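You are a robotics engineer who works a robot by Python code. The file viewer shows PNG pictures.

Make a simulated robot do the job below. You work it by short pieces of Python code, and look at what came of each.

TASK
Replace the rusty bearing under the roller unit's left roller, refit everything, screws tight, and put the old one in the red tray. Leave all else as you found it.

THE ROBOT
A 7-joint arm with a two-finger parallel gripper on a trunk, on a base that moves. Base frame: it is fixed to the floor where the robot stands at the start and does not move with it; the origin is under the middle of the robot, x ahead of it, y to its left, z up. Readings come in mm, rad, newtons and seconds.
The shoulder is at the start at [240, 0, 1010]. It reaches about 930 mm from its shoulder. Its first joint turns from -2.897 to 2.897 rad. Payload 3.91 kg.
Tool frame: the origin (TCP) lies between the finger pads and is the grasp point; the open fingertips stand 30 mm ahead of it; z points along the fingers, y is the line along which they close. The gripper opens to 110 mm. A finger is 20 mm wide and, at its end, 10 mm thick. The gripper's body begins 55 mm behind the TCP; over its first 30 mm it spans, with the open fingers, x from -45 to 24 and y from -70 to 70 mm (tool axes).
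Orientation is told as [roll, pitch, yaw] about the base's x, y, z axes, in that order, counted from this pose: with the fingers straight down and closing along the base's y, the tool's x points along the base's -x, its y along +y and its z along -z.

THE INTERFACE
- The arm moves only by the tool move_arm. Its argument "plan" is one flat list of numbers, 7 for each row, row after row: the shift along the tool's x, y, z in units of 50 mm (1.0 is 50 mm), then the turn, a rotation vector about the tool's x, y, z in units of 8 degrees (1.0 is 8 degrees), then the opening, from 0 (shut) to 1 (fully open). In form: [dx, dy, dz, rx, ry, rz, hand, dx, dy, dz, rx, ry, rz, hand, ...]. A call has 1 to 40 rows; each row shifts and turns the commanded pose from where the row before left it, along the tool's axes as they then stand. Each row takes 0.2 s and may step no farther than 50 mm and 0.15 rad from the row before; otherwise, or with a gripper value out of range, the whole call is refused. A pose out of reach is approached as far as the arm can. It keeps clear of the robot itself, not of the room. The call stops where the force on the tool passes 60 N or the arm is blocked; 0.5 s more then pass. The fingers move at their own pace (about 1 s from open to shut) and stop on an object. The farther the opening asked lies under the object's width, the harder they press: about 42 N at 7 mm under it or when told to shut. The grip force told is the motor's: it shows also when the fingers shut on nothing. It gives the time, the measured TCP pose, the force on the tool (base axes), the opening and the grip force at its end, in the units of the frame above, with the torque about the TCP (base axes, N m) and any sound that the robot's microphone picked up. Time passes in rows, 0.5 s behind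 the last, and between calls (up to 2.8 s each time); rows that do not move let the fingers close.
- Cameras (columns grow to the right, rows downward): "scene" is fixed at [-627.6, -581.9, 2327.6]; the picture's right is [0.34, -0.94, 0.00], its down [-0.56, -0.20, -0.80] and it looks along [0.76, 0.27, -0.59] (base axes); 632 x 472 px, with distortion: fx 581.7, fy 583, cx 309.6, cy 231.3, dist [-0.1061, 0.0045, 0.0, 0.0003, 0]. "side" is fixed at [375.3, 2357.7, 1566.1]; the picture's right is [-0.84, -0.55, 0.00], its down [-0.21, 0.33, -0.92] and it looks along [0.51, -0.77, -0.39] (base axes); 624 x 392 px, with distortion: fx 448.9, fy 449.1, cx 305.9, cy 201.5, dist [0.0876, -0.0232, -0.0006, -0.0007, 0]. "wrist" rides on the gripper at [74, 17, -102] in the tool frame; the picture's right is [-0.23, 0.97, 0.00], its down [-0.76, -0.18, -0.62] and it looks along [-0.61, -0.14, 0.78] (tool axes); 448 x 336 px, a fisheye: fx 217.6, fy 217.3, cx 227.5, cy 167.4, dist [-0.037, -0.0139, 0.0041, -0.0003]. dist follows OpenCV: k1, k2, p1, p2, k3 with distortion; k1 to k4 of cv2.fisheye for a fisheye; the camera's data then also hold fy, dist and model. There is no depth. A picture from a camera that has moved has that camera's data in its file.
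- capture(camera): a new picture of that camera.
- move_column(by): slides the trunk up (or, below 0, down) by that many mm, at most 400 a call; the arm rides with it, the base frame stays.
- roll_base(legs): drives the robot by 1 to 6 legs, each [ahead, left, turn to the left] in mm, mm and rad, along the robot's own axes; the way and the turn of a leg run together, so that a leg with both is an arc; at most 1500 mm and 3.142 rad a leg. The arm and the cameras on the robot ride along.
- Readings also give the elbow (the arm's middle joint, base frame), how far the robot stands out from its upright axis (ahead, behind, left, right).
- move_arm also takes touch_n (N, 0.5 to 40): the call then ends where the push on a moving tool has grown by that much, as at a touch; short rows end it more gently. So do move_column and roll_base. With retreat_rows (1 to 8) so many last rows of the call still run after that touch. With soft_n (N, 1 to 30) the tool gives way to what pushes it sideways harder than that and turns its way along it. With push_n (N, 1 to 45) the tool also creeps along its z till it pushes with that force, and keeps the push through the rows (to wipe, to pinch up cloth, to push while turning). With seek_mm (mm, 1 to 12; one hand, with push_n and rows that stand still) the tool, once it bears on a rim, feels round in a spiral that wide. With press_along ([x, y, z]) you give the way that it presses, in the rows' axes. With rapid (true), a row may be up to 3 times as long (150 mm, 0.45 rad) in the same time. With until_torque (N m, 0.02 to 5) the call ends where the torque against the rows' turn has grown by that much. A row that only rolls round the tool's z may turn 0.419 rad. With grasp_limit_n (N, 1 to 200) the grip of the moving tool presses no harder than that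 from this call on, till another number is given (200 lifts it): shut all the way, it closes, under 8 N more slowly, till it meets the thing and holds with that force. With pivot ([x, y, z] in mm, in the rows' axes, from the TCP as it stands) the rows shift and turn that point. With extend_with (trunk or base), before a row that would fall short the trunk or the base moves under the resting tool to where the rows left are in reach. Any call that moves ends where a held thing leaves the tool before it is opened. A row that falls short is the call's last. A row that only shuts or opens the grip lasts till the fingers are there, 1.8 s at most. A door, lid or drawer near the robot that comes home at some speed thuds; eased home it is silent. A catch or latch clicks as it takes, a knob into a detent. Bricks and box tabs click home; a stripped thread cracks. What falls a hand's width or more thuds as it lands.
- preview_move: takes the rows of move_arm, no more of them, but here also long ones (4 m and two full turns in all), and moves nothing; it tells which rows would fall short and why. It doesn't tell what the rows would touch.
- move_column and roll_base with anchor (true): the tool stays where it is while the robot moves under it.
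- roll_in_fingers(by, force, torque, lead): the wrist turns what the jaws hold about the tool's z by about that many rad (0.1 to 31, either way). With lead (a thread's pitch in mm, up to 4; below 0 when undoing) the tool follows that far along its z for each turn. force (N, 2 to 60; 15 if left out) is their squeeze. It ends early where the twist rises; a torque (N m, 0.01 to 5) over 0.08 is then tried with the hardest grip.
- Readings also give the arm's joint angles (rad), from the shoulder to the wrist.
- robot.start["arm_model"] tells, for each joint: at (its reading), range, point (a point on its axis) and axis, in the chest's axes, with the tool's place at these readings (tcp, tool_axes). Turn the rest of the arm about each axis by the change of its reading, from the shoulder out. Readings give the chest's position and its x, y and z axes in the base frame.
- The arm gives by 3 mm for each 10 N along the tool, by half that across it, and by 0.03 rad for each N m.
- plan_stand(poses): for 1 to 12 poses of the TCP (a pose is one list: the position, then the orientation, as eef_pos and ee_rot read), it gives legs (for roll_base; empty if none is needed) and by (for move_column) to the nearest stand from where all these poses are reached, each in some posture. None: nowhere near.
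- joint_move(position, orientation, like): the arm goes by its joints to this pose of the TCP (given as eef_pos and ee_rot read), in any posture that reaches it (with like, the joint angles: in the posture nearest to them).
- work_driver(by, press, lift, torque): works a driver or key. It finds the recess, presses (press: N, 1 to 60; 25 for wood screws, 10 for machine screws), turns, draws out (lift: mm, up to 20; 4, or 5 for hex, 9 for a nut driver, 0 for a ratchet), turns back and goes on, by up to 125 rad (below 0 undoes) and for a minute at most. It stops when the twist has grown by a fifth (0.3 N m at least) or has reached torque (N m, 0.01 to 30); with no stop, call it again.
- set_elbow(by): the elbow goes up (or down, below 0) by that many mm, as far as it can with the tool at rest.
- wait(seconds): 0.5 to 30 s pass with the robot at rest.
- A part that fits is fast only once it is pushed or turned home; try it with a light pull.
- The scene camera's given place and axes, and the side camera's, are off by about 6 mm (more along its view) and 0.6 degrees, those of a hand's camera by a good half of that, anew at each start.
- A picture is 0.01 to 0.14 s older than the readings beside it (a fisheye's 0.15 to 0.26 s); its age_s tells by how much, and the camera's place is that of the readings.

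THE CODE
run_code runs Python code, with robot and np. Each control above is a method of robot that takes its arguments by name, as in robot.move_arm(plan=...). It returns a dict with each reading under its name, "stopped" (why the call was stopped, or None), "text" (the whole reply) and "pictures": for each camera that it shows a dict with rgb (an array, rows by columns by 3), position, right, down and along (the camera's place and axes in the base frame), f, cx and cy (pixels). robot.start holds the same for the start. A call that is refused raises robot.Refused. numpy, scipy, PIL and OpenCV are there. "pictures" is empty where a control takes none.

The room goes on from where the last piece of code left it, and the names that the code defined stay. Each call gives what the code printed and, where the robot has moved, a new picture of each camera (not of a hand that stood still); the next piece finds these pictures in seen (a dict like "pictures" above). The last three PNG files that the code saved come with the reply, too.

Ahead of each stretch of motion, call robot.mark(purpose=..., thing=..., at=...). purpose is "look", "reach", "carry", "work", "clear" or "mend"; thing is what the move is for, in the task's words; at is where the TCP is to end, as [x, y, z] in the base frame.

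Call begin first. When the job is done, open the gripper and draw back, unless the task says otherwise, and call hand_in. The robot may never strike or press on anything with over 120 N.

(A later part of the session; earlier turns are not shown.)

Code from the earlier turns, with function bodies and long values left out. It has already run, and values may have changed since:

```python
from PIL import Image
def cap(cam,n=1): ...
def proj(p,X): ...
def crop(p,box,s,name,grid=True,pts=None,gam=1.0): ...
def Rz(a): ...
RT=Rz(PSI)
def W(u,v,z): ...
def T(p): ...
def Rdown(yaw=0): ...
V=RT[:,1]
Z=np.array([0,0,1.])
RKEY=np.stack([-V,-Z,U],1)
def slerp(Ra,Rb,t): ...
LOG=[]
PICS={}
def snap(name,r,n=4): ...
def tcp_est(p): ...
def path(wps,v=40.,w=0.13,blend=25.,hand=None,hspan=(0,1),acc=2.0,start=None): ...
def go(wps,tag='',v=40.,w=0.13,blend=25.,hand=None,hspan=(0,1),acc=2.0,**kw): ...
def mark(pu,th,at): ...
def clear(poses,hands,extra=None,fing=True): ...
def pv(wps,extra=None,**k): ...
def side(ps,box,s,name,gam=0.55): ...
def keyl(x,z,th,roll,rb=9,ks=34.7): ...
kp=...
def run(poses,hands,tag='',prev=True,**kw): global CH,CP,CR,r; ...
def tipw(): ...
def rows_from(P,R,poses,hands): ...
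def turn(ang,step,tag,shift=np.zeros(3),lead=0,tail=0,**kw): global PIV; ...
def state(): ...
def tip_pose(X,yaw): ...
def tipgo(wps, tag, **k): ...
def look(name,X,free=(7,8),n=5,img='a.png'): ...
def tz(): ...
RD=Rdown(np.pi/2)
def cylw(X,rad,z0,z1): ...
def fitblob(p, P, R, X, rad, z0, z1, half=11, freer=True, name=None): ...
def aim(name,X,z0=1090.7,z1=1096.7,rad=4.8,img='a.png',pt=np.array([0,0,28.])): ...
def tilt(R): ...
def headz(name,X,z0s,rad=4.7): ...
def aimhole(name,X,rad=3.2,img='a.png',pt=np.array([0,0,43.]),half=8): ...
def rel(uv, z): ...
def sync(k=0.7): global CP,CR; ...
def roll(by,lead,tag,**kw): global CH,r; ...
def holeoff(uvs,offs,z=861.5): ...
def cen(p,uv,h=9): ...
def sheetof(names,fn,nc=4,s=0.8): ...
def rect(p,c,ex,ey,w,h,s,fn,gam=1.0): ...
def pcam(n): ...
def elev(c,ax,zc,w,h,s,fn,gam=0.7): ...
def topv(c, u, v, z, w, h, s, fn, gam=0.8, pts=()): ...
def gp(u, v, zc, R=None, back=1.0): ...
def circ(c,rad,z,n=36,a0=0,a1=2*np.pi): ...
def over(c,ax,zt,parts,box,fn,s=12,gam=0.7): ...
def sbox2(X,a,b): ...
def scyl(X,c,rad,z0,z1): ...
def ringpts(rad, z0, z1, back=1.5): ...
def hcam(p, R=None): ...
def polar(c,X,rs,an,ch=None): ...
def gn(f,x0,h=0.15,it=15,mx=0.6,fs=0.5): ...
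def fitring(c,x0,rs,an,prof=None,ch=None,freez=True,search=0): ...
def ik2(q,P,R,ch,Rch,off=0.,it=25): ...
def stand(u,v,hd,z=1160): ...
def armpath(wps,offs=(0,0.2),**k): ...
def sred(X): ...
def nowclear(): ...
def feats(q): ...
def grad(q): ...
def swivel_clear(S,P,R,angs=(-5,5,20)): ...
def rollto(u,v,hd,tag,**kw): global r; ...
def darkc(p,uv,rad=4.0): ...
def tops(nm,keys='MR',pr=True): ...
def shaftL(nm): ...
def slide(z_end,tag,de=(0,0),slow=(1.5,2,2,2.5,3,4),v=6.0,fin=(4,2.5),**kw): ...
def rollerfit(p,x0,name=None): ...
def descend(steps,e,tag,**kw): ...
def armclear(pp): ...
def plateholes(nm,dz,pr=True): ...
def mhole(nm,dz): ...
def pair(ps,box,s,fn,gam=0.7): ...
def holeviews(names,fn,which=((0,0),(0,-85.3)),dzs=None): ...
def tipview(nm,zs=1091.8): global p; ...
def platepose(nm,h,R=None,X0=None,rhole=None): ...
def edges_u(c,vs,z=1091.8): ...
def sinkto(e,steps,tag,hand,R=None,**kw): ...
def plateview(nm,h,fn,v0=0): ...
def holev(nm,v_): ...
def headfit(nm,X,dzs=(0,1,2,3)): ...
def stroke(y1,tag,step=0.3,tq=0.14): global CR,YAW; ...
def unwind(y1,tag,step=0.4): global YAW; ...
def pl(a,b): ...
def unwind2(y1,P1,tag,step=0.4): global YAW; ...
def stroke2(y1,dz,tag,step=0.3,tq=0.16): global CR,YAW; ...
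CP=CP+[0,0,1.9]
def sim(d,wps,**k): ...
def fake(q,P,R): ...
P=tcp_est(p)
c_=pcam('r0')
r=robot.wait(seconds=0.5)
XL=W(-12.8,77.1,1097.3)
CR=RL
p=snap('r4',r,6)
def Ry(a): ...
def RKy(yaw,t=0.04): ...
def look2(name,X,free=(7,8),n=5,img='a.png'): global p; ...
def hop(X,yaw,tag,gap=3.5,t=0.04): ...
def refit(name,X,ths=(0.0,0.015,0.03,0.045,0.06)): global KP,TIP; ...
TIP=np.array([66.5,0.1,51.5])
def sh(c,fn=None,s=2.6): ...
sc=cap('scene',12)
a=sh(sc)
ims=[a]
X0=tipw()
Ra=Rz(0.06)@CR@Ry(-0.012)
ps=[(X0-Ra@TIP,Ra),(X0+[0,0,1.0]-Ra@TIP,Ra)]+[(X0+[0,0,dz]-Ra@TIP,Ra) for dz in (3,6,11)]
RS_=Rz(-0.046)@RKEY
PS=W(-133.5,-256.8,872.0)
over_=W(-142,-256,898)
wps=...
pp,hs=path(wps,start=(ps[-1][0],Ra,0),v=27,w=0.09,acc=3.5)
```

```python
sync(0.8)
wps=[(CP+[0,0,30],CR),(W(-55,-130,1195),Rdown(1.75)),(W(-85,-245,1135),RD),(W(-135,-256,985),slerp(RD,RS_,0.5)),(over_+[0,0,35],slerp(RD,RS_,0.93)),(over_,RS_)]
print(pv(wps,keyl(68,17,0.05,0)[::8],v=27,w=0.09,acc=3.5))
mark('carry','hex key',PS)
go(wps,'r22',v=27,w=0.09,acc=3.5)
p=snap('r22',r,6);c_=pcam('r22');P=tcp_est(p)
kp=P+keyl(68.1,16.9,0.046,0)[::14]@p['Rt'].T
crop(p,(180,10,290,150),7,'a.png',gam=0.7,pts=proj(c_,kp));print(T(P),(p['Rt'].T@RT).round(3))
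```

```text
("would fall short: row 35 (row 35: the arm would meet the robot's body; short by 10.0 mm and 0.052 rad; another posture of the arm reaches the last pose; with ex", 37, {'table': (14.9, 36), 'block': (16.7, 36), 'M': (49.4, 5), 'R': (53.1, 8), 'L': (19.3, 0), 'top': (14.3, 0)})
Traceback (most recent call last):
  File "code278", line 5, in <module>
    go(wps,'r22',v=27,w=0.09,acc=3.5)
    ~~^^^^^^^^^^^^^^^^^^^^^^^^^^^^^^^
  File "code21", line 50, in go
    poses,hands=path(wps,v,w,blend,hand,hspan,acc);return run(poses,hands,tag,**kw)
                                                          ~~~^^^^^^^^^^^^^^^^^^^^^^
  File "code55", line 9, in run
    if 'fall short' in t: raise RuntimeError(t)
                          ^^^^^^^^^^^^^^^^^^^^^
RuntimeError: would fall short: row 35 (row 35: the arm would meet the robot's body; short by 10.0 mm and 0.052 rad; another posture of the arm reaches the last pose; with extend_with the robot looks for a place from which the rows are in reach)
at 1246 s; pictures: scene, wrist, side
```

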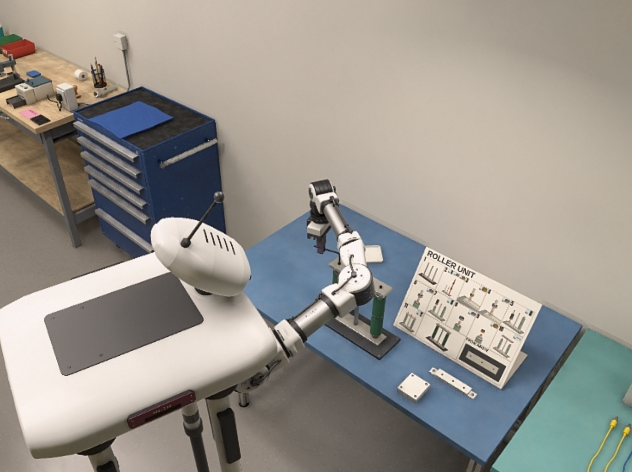

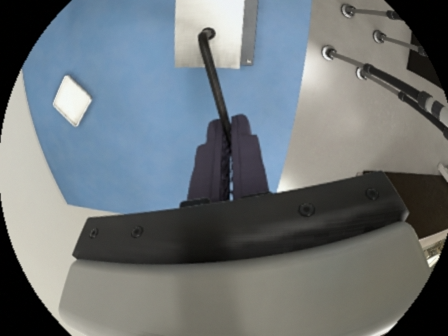

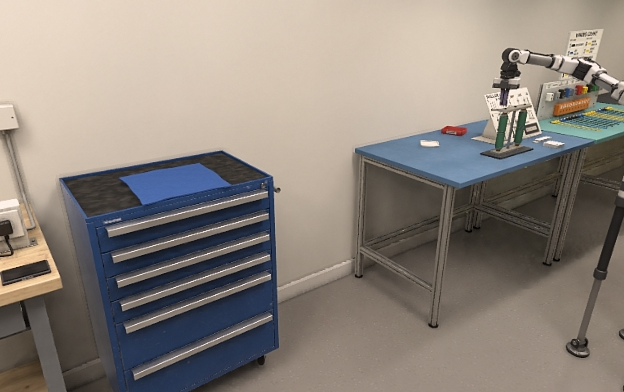

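```python
def prevw(wps,**k):
    ps,hs=path(wps,**k)
    if len(ps)>40:
        idx=np.unique(np.r_[np.linspace(0,len(ps)-1,40).round().astype(int)]);ps=[ps[i] for i in idx];hs=[hs[i] for i in idx]
    return robot.preview_move(plan=rows_from(CP,CR,ps,[h/110 for h in hs]))['text'][:150],len(ps)
for ya in (-0.046,-0.09):
  RS_=Rz(ya)@RKEY
  for nm,mid_ in dict(
    a=[(W(-85,-245,1135),RD),(W(-125,-256,985),slerp(RD,RS_,0.5)),(W(-136,-256,930),slerp(RD,RS_,0.93))],
    b=[(W(-60,-245,1135),RD),(W(-90,-256,975),slerp(RD,RS_,0.5)),(W(-130,-256,925),slerp(RD,RS_,0.9))],
    c=[(W(-100,-245,1100),RD),(W(-140,-256,960),Rz(-0.25)@slerp(RD,RS_,0.5)),(W(-140,-256,920),Rz(-0.15)@slerp(RD,RS_,0.9))],
    d=[(W(-100,-245,1100),RD),(W(-140,-256,975),Rz(0.25)@slerp(RD,RS_,0.5)),(W(-140,-256,925),Rz(0.1)@slerp(RD,RS_,0.9))],
    ).items():
    wps=[(CP+[0,0,30],CR),(W(-55,-130,1195),Rdown(1.75))]+mid_+[(W(-138,-256,895),RS_)]
    print(ya,nm,prevw(wps,v=27,w=0.09,acc=3.5),prevw(wps+[(PS,RS_),(PS-RS_[:,2]*32,RS_)],v=27,w=0.09,acc=3.5,blend=10))
```

```text
-0.046 a ("would fall short: row 35 (row 35: the arm would meet the robot's body; short by 6.0 mm and 0.035 rad; another posture of the arm reaches the last pose", 37) ("would fall short: row 35 (row 35: the arm would meet the robot's body; short by 10.0 mm and 0.035 rad; the last pose is in reach with the trunk moved ", 39)
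-0.046 b ('every row is in reach', 37) ("would fall short: row 35 (row 35: the arm would meet the robot's body; short by 4.0 mm and 0.017 rad; the last pose is in reach with the trunk moved b", 39)
-0.046 c ('every row is in reach', 39) ("would fall short: row 38 (row 38: the arm would meet the robot's body; short by 17.0 mm and 0.0 rad; the last pose is in reach with the trunk moved by", 40)
-0.046 d ("would fall short: row 35 (row 35: the arm would meet the robot's body; short by 3.0 mm and 0.035 rad; another posture of the arm reaches the last pose", 38) ("would fall short: row 36 (row 36: the arm would meet the robot's body; short by 15.0 mm and 0.087 rad; the last pose is in reach with the trunk moved ", 40)
-0.09 a ("would fall short: row 35 (row 35: the arm would meet the robot's body; short by 7.0 mm and 0.035 rad; another posture of the arm reaches the last pose", 37) ("would fall short: row 35 (row 35: the arm would meet the robot's body; short by 11.0 mm and 0.035 rad; the last pose is in reach with the trunk moved ", 39)
-0.09 b ("would fall short: row 35 (row 35: the arm would meet the robot's body; short by 4.0 mm and 0.017 rad; another posture of the arm reaches the last pose", 37) ("would fall short: row 35 (row 35: the arm would meet the robot's body; short by 5.0 mm and 0.035 rad; the last pose is in reach with the trunk moved b", 39)
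-0.09 c ('every row is in reach', 39) ("would fall short: row 38 (row 38: the arm would meet the robot's body; short by 9.0 mm and 0.0 rad; the last pose is in reach with the trunk moved by ", 40)
-0.09 d ("would fall short: row 35 (row 35: the arm would meet the robot's body; short by 5.0 mm and 0.052 rad; another posture of the arm reaches the last pose", 38) ('every row is in reach', 40)
at 1246 s; pictures: scene, wrist, side
```

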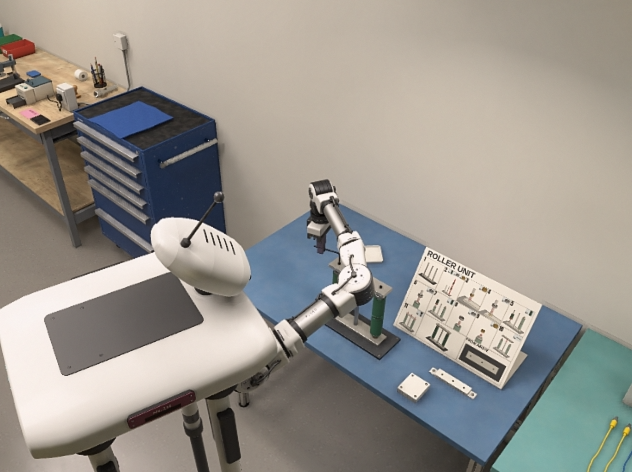

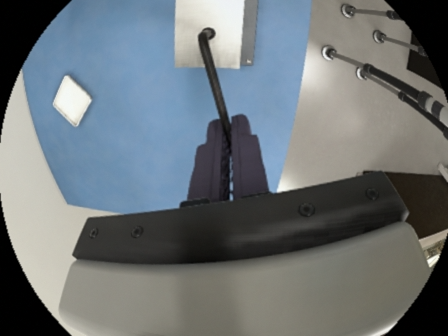

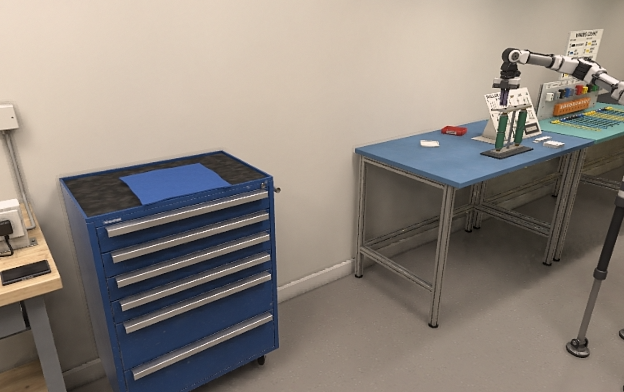

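```python
RS_=Rz(-0.046)@RKEY
cands={}
for a1,a2,f1,f2 in ((-0.25,-0.15,0.5,0.9),(-0.35,-0.3,0.5,0.95),(-0.45,-0.35,0.55,1.0),(-0.3,-0.35,0.6,1.0),(-0.2,-0.3,0.6,1.0)):
    mid_=[(W(-100,-245,1100),RD),(W(-140,-256,975),Rz(a1)@slerp(RD,RS_,f1)),(W(-145,-256,930),Rz(a2)@slerp(RD,RS_,f2))]
    wps=[(CP+[0,0,30],CR),(W(-55,-130,1195),Rdown(1.75))]+mid_+[(W(-139,-256,895),RS_)]
    cands[(a1,a2)]=wps
    print(a1,a2,prevw(wps,v=30,w=0.1,acc=3.5),prevw(wps+[(PS,RS_),(PS-RS_[:,2]*28,RS_),(PS-RS_[:,2]*28+[0,0,40],RS_)],v=30,w=0.1,acc=3.5,blend=10))
    o_,ps,hs=sim(r,wps,v=30,w=0.1,acc=3.5);print('   ',clear(ps,[4]*len(ps),keyl(68,17,0.05,0)[::8]))
```

```text
-0.25 -0.15 ('every row is in reach', 35) ("would fall short: row 35 (row 35: the arm would meet the robot's body; short by 24.0 mm and 0.0 rad; the last pose is in reach with the trunk moved by", 38)
n 35 end [ 2.03  0.8  -2.19  2.18 -0.54 -0.14 -0.41] [-705. -256.  903.] min|q6| 0.14 max step [0.09 0.08 0.07 0.1  0.18 0.18 0.08] err 0.0
    {'table': (11.9, 34), 'block': (12.2, 34), 'M': (48.8, 4), 'R': (52.9, 7), 'L': (20.2, 0), 'top': (15.2, 0)}
-0.35 -0.3 ('every row is in reach', 37) ('every row is in reach', 40)
n 37 end [ 1.92  0.91 -2.2   2.18 -1.   -0.24  0.13] [-700. -294.  933.] min|q6| 0.24 max step [0.08 0.07 0.07 0.09 0.19 0.18 0.09] err 0.0
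    {'table': (10.1, 33), 'block': (12.2, 36), 'M': (48.8, 4), 'R': (52.9, 7), 'L': (20.1, 0), 'top': (15.1, 0)}
-0.45 -0.35 ('every row is in reach', 38) ('every row is in reach', 40)
n 38 end [ 1.78  1.08 -2.22  2.18 -1.17 -0.43  0.42] [-682. -342.  980.] min|q6| 0.43 max step [0.08 0.06 0.08 0.09 0.19 0.15 0.11] err 0.0
    {'table': (4.0, 33), 'block': (12.2, 37), 'M': (48.8, 4), 'R': (52.9, 7), 'L': (20.2, 0), 'top': (15.2, 0)}
-0.3 -0.35 ('every row is in reach', 37) ('every row is in reach', 40)
n 37 end [ 1.9   0.93 -2.2   2.18 -1.04 -0.26  0.18] [-699. -300.  938.] min|q6| 0.26 max step [0.08 0.07 0.08 0.09 0.2  0.16 0.12] err 0.0
    {'table': (4.0, 32), 'block': (12.2, 36), 'M': (48.8, 4), 'R': (52.9, 7), 'L': (20.2, 0), 'top': (15.2, 0)}
-0.2 -0.3 ('every row is in reach', 37) ("would fall short: row 37 (row 37: the arm would meet the robot's body; short by 23.0 mm and 0.0 rad; the last pose is in reach with the trunk moved by", 40)
n 37 end [ 1.99  0.84 -2.19  2.18 -0.78 -0.17 -0.14] [-704. -271.  914.] min|q6| 0.17 max step [0.09 0.08 0.08 0.1  0.19 0.17 0.1 ] err 0.0
    {'table': (6.5, 32), 'block': (12.2, 36), 'M': (48.8, 4), 'R': (52.9, 7), 'L': (20.1, 0), 'top': (15.1, 0)}
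at 1246 s; pictures: scene, wrist, side
```

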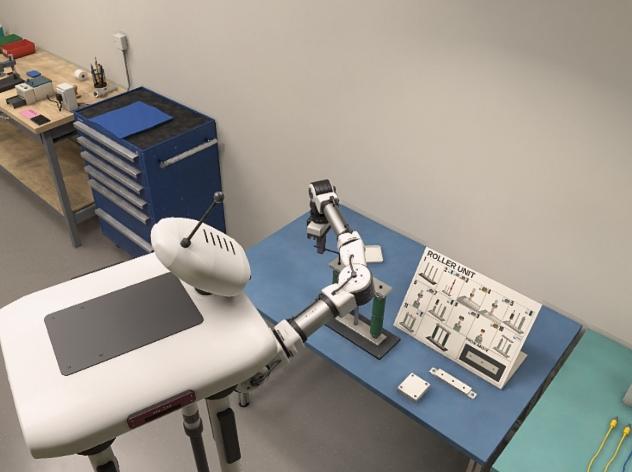

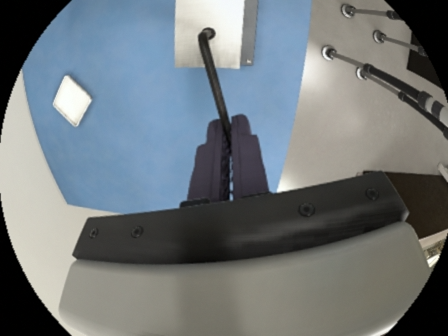

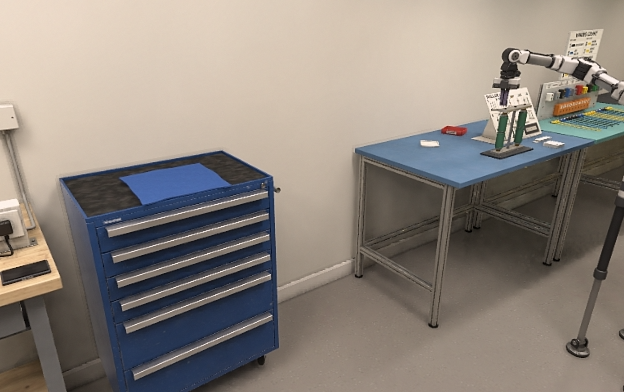

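```python
wps=[(CP+[0,0,30],CR),(W(-55,-130,1195),Rdown(1.75)),(W(-100,-245,1110),RD),(W(-140,-256,1000),Rz(-0.45)@slerp(RD,RS_,0.55)),(W(-148,-256,955),Rz(-0.35)@RS_),(W(-141,-256,920),Rz(-0.06)@RS_),(W(-139,-256,893),RS_)]
o_,ps,hs=sim(r,wps,v=29,w=0.1,acc=3.5);cl=clear(ps,[4]*len(ps),keyl(68,17,0.05,0)[::8]);print(cl,prevw(wps,v=29,w=0.1,acc=3.5))
assert len(ps)<=40 and cl['table'][0]>9
mark('carry','hex key',PS)
go(wps,'r22',v=29,w=0.1,acc=3.5)
p=snap('r22',r,6);c_=pcam('r22');P=tcp_est(p)
kp=P+keyl(68.1,16.9,0.046,0)[::14]@p['Rt'].T
crop(p,(180,10,290,150),7,'a.png',gam=0.7,pts=proj(c_,kp));print(T(P),(p['Rt'].T@RT).round(3))
```

```text
n 39 end [ 1.8   1.05 -2.22  2.17 -1.17 -0.4   0.4 ] [-685. -336.  973.] min|q6| 0.4 max step [0.07 0.06 0.08 0.09 0.19 0.16 0.1 ] err 0.0
{'table': (10.5, 35), 'block': (10.6, 38), 'M': (49.1, 4), 'R': (53.2, 7), 'L': (20.0, 0), 'top': (15.0, 0)} ('every row is in reach', 39)
r22 t 1253.9 stop None | T [-136.3 -253.9  892.8] F [-0.4 -0.3 -0.1] tq [ 0.02  0.01 -0.02] w 3.8 ff 42.1
   q [1.681, 1.171, -2.255, 2.171, -1.203, -0.552, 0.529] elbow [-661. -367. 1011.] chest z 1170.0 {}
   >> ["joints allow a turn about the tool's z of: [1.571, -3.84]"]
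   meas-cmd [ 2.7  2.1 -0.2] [1.6 0.9 0.4] [-0.1 -3.2  1.2]
[-137.26 -254.46  893.26] [[-0.04 -1.    0.  ]
 [ 0.   -0.   -1.  ]
 [ 1.   -0.04  0.  ]]
at 1254 s; pictures: scene, wrist, side, a.png
```

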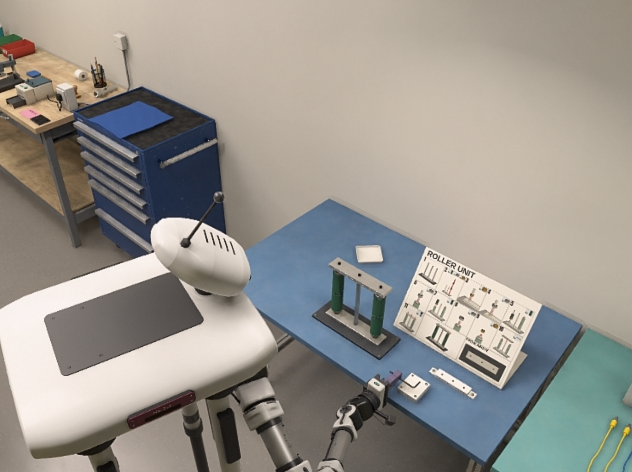

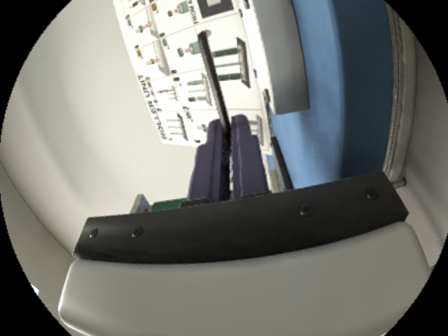

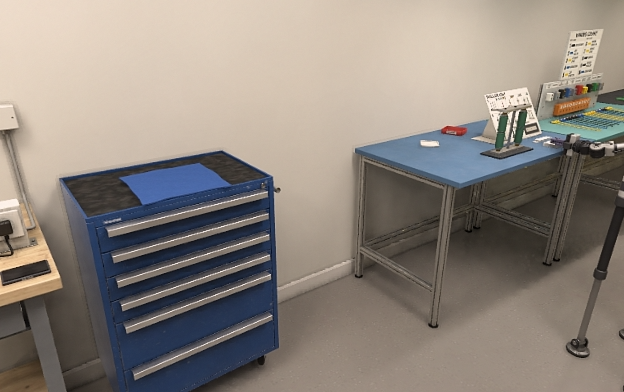

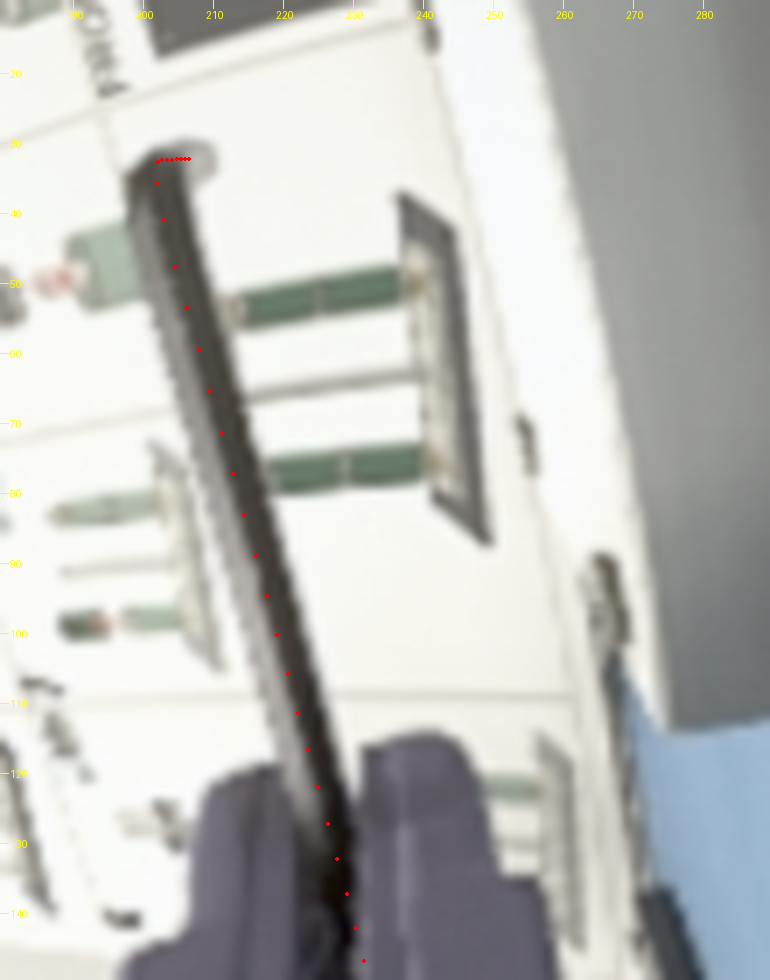

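```python
sync(0.85);CR=RS_
P0=CP.copy();P1=W(-132.8,-256.8,P0[2]);s=np.cumsum([2,4,4.5,4,2.5]+[1.0]*7)
print(P0[2]-s)
run([(P0+(P1-P0)*min(1,x/12)+[0,0,-x],RS_) for x in s],[0]*len(s),'r23',touch_n=2.0)
p=snap('r23',r,6);side([PICS['r3'],p],(190,10,260,150),6,'a.png')
```

```text
[891.1 887.1 882.6 878.6 876.1 875.1 874.1 873.1 872.1 871.1 870.1 869.1]
r23 t 1256.7 stop stopped in row 11: the force on the tool changed by as much as was asked; the commanded pose now lies on the row's line, as far along as the tool got | T [-133.5 -256.1  873.6] F [ 0.4 -0.6 -0.3] tq [0.04 0.01 0.02] w 3.8 ff 41.9
   q [1.677, 1.131, -2.269, 2.115, -1.278, -0.541, 0.579] elbow [-658. -359.  996.] chest z 1169.9 {}
   >> ["joints allow a turn about the tool's z of: [1.571, -3.84]", "stopped in row 11: the force on the tool changed by as much as was asked; the commanded pose now lies on the row's line, as far along as the tool got"]
   meas-cmd [-0.7  0.7 -0.2] [-0.7  0.2  0.1] [ 1.9 -3.3  0.2]
at 1257 s; pictures: scene, wrist, side, a.png
```

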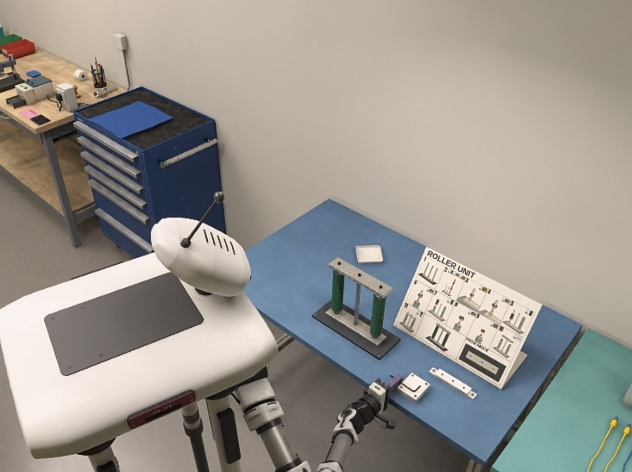

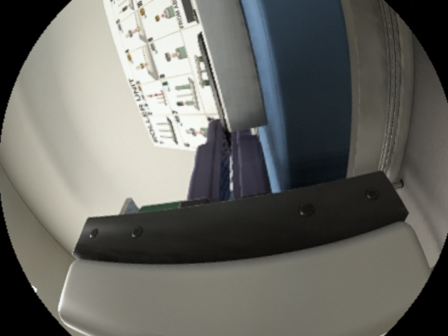

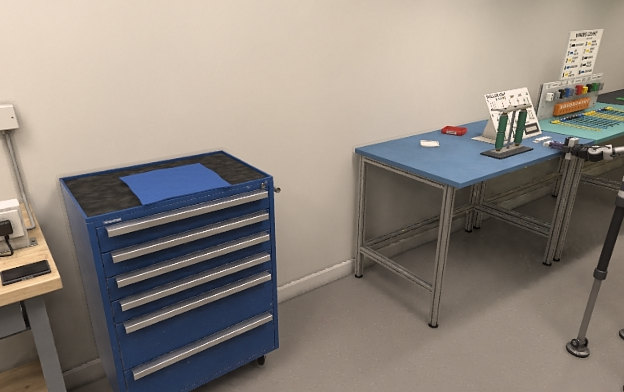

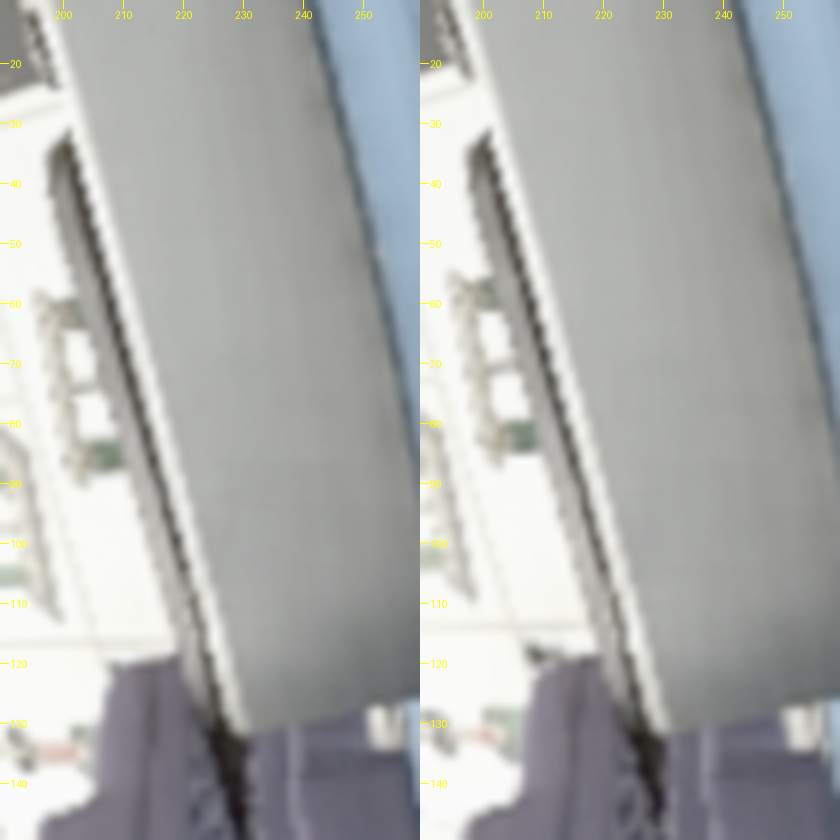

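```python
mark('clear','hex key',CP-RS_[:,2]*32)
run([(CP,CR)],[10],'r24')
P0=CP.copy()
ps=[(P0-RS_[:,2]*x,RS_) for x in (1.5,5,10,16,22,28,32)]
run(ps,[10]*len(ps),'r25')
p=snap('r25',r,6);side([PICS['r1w'],p],(190,10,260,150),6,'a.png')
```

```text
r24 t 1257.5 stop None | T [-133.6 -256.4  875.9] F [-0.6  0.9 -1.6] tq [0.01 0.03 0.  ] w 9.3 ff 0.1
   q [1.679, 1.133, -2.269, 2.117, -1.274, -0.539, 0.578] elbow [-659. -363.  996.] chest z 1170.0 {}
   meanF [-0.13  0.09 -0.25]
   >> ["joints allow a turn about the tool's z of: [1.571, -3.84]"]
   meas-cmd [-0.8  0.4  2.1] [-1.3 -0.2  0.3] [-0.1 -3.2  0.2]
r25 t 1259.2 stop None | T [-163.4 -256.3  874.2] F [-0.3 -0.6  0. ] tq [0.01 0.01 0.01] w 9.3 ff 0.0
   q [1.761, 1.166, -2.33, 2.169, -1.356, -0.543, 0.63] elbow [-686. -354. 1004.] chest z 1170.0 {}
   >> ["joints allow a turn about the tool's z of: [1.396, -3.84]"]
   meas-cmd [ 1.3 -0.9  0.4] [ 0.6 -1.   0.5] [-0.1 -3.2  0.2]
at 1259 s; pictures: scene, wrist, side, a.png
```

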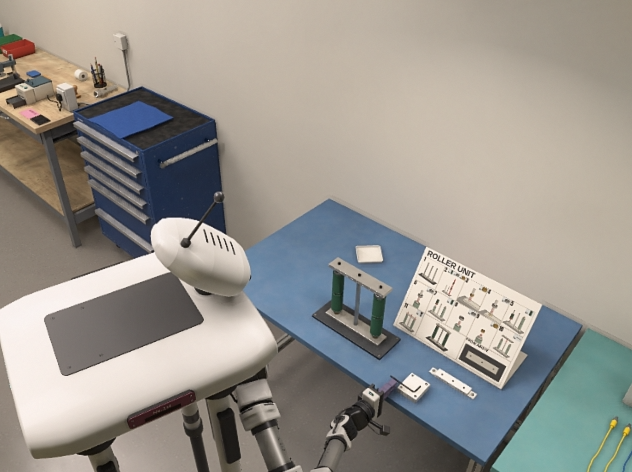

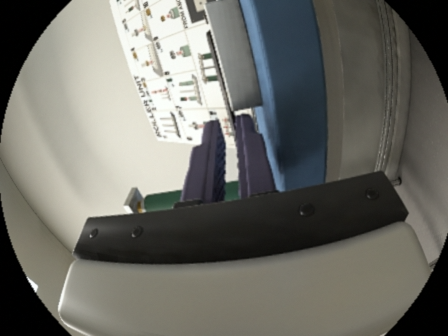

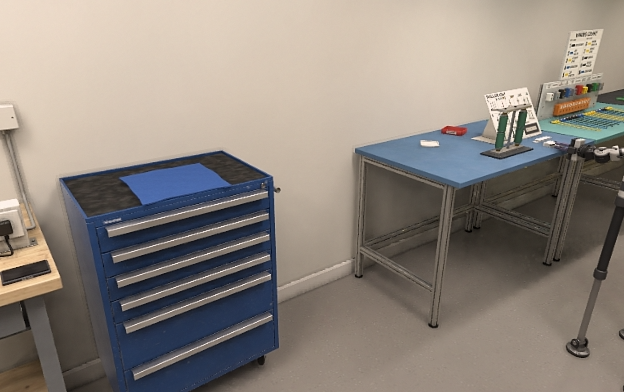

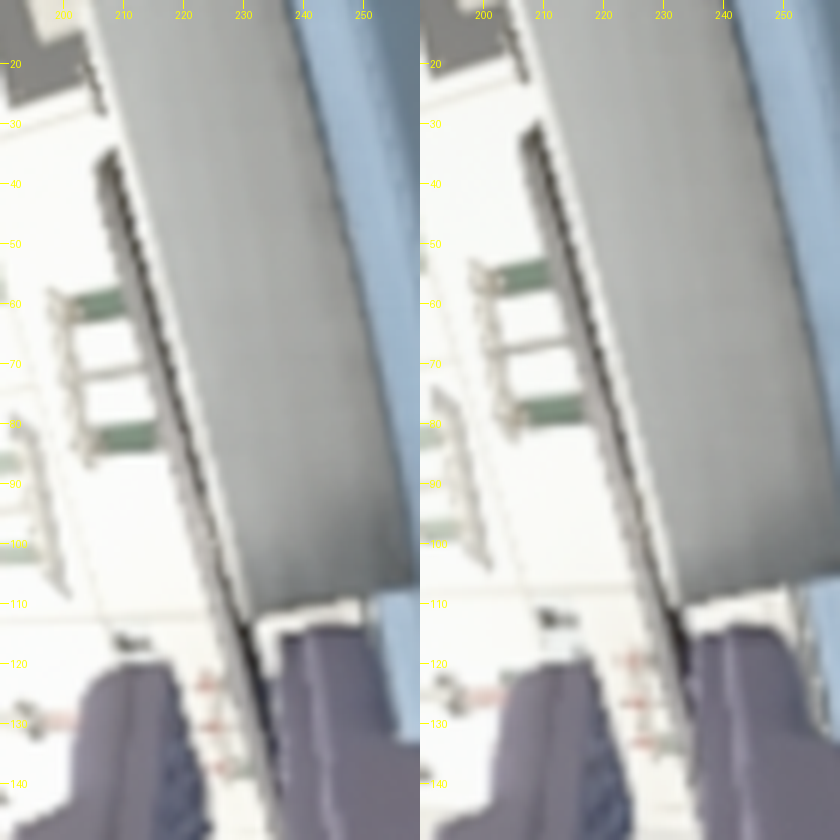

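```python
fin=W(-215,-215,1000);Rf=Rz(0.75)@RKEY
wps=[(CP+RT@np.array([-8,0,35]),RS_),(fin,Rf)]
print(pv(wps,v=24,w=0.1,acc=2.5,hand=110,hspan=(0.35,1)))
o_,ps,hs=sim(r,wps,v=24,w=0.1,acc=2.5)
mark('clear','hex key',fin)
go(wps,'r26',v=24,w=0.1,acc=2.5,hand=110,hspan=(0.35,1))
p=snap('r26',r,10)
```

```text
('every row is in reach', 12, {'table': (8.2, 0), 'block': (6.3, 0)})
n 12 end [ 1.55  1.83 -2.27  2.19 -2.38 -0.81  2.02] [-630. -408. 1241.] min|q6| 0.29 max step [0.09 0.15 0.04 0.05 0.29 0.13 0.35] err 0.0
r26 t 1262.1 stop None | T [-215.4 -216.4 1001.1] F [-1.1 -0.7  0.3] tq [ 0.01 -0.01  0.01] w 110.0 ff 0.1
   q [1.511, 1.883, -2.307, 2.19, -2.316, -0.859, 1.972] elbow [-615. -405. 1258.] chest z 1169.7 {}
   >> ["joints allow a turn about the tool's z of: [1.222, -5.411]"]
   meas-cmd [-0.4 -1.4  1.1] [-1.2 -0.4  1.6] [-2.6  1.4  5.2]
at 1262 s; pictures: scene, wrist, side
```

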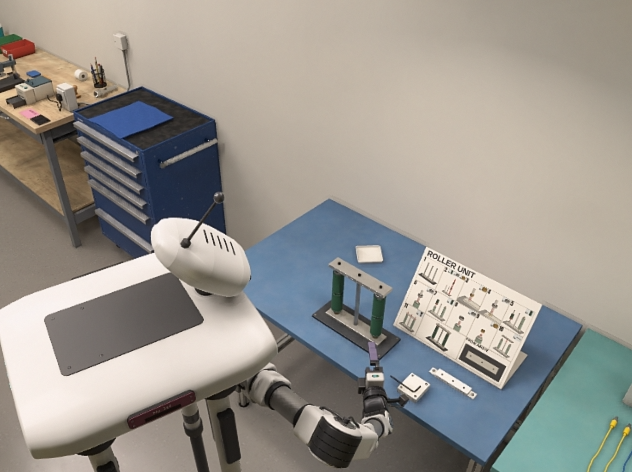

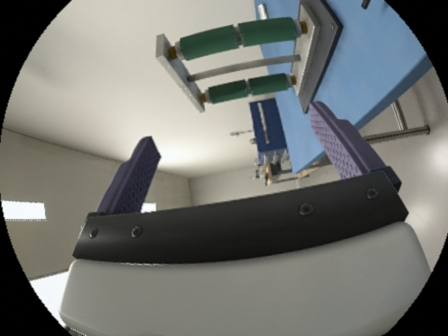

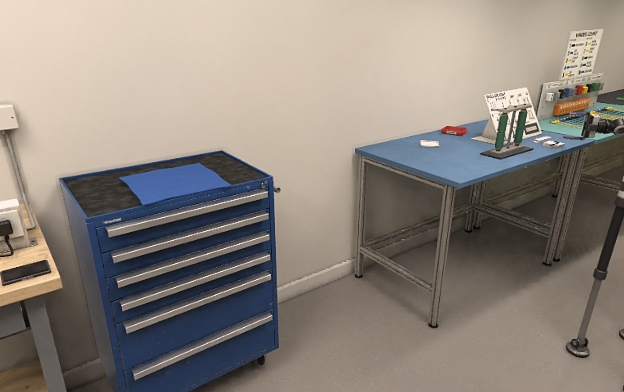

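```python
c_=pcam('r26')
a=rect(c_,W(-13.3,-8,980),-V,-Z,300,290,3.2,None,0.8)
Image.fromarray(a).save('a.png')
sc=cap('scene',12);sd=cap('side',12)
s0=robot.start['pictures']
def cr(im,b,s): return np.array(Image.fromarray(im).crop(b).resize(((b[2]-b[0])*s,(b[3]-b[1])*s),Image.BICUBIC))
b=(290,230,550,420);Image.fromarray(np.vstack([cr(s0['scene']['rgb'],b,4),cr(sc['rgb'],b,4)])).save('b.png')
b=(400,85,590,170);Image.fromarray(np.vstack([cr(s0['side']['rgb'],b,6),cr(sd['rgb'],b,6)])).save('c.png')
print([ (t,{k:v for k,v in d.items() if 'sound' in k or 'heard' in k}) for t,d in LOG if any(('sound' in k or 'heard' in k) for k in d)])
print([t for t,d in LOG if 'crack' in d['text'] or 'thud' in d['text']])
```

```text
[]
[]
at 1262 s; pictures: a.png, b.png, c.png
```

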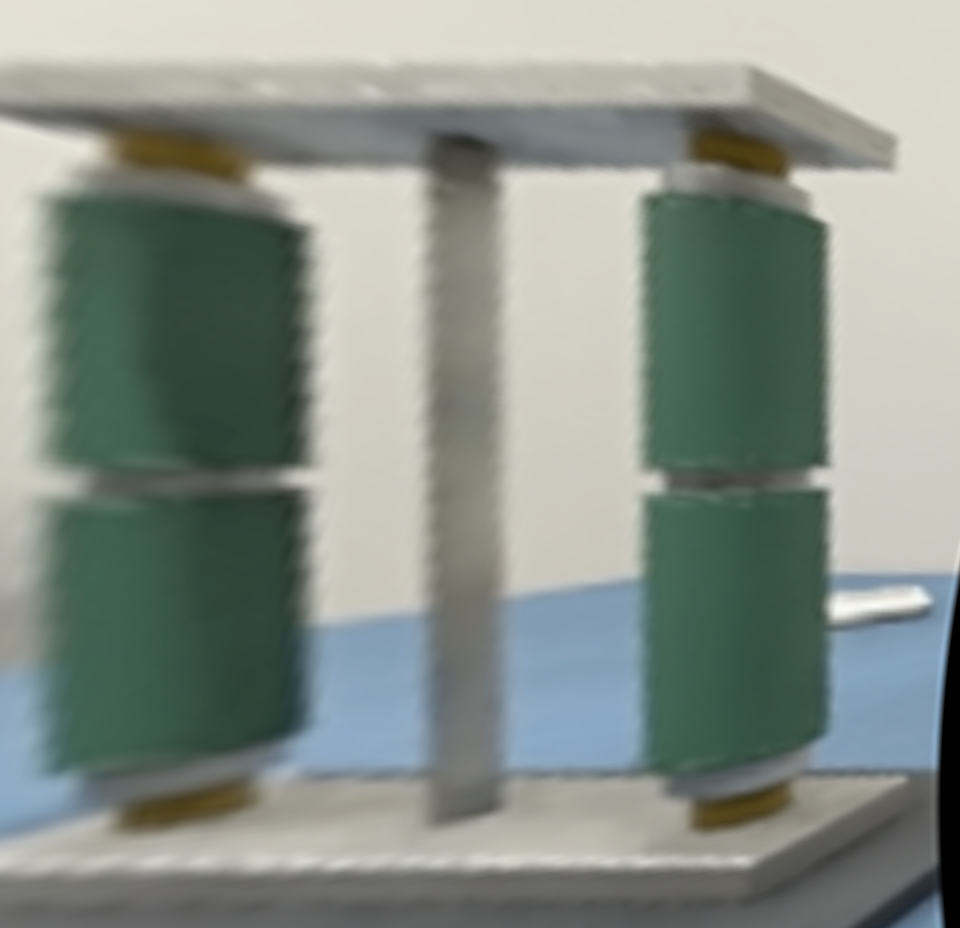

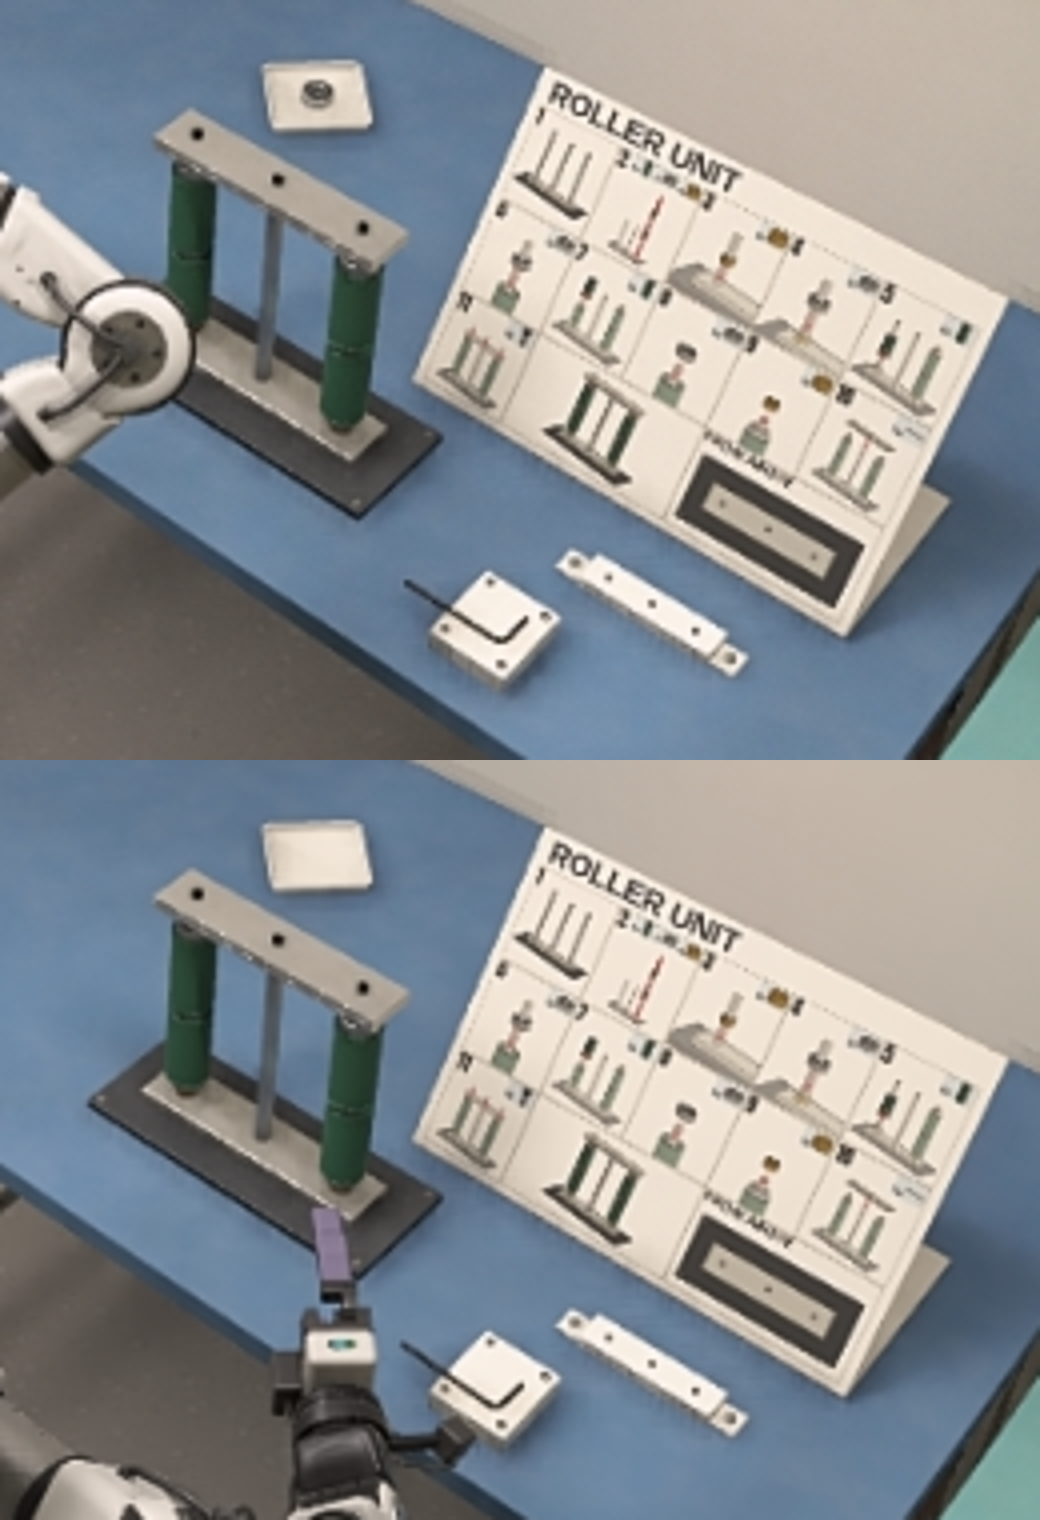

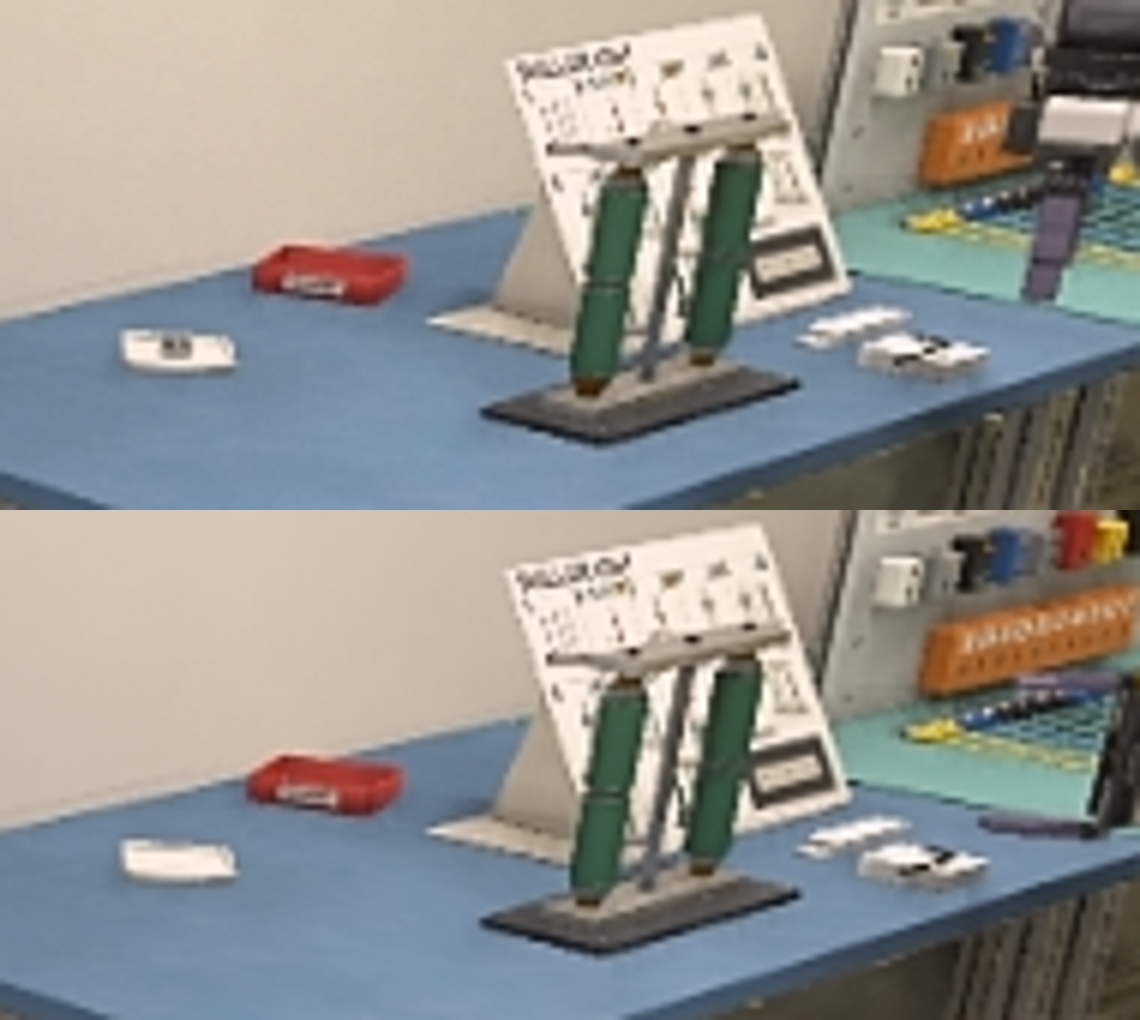

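Request:
hand_in()

```text
Handed in.
```

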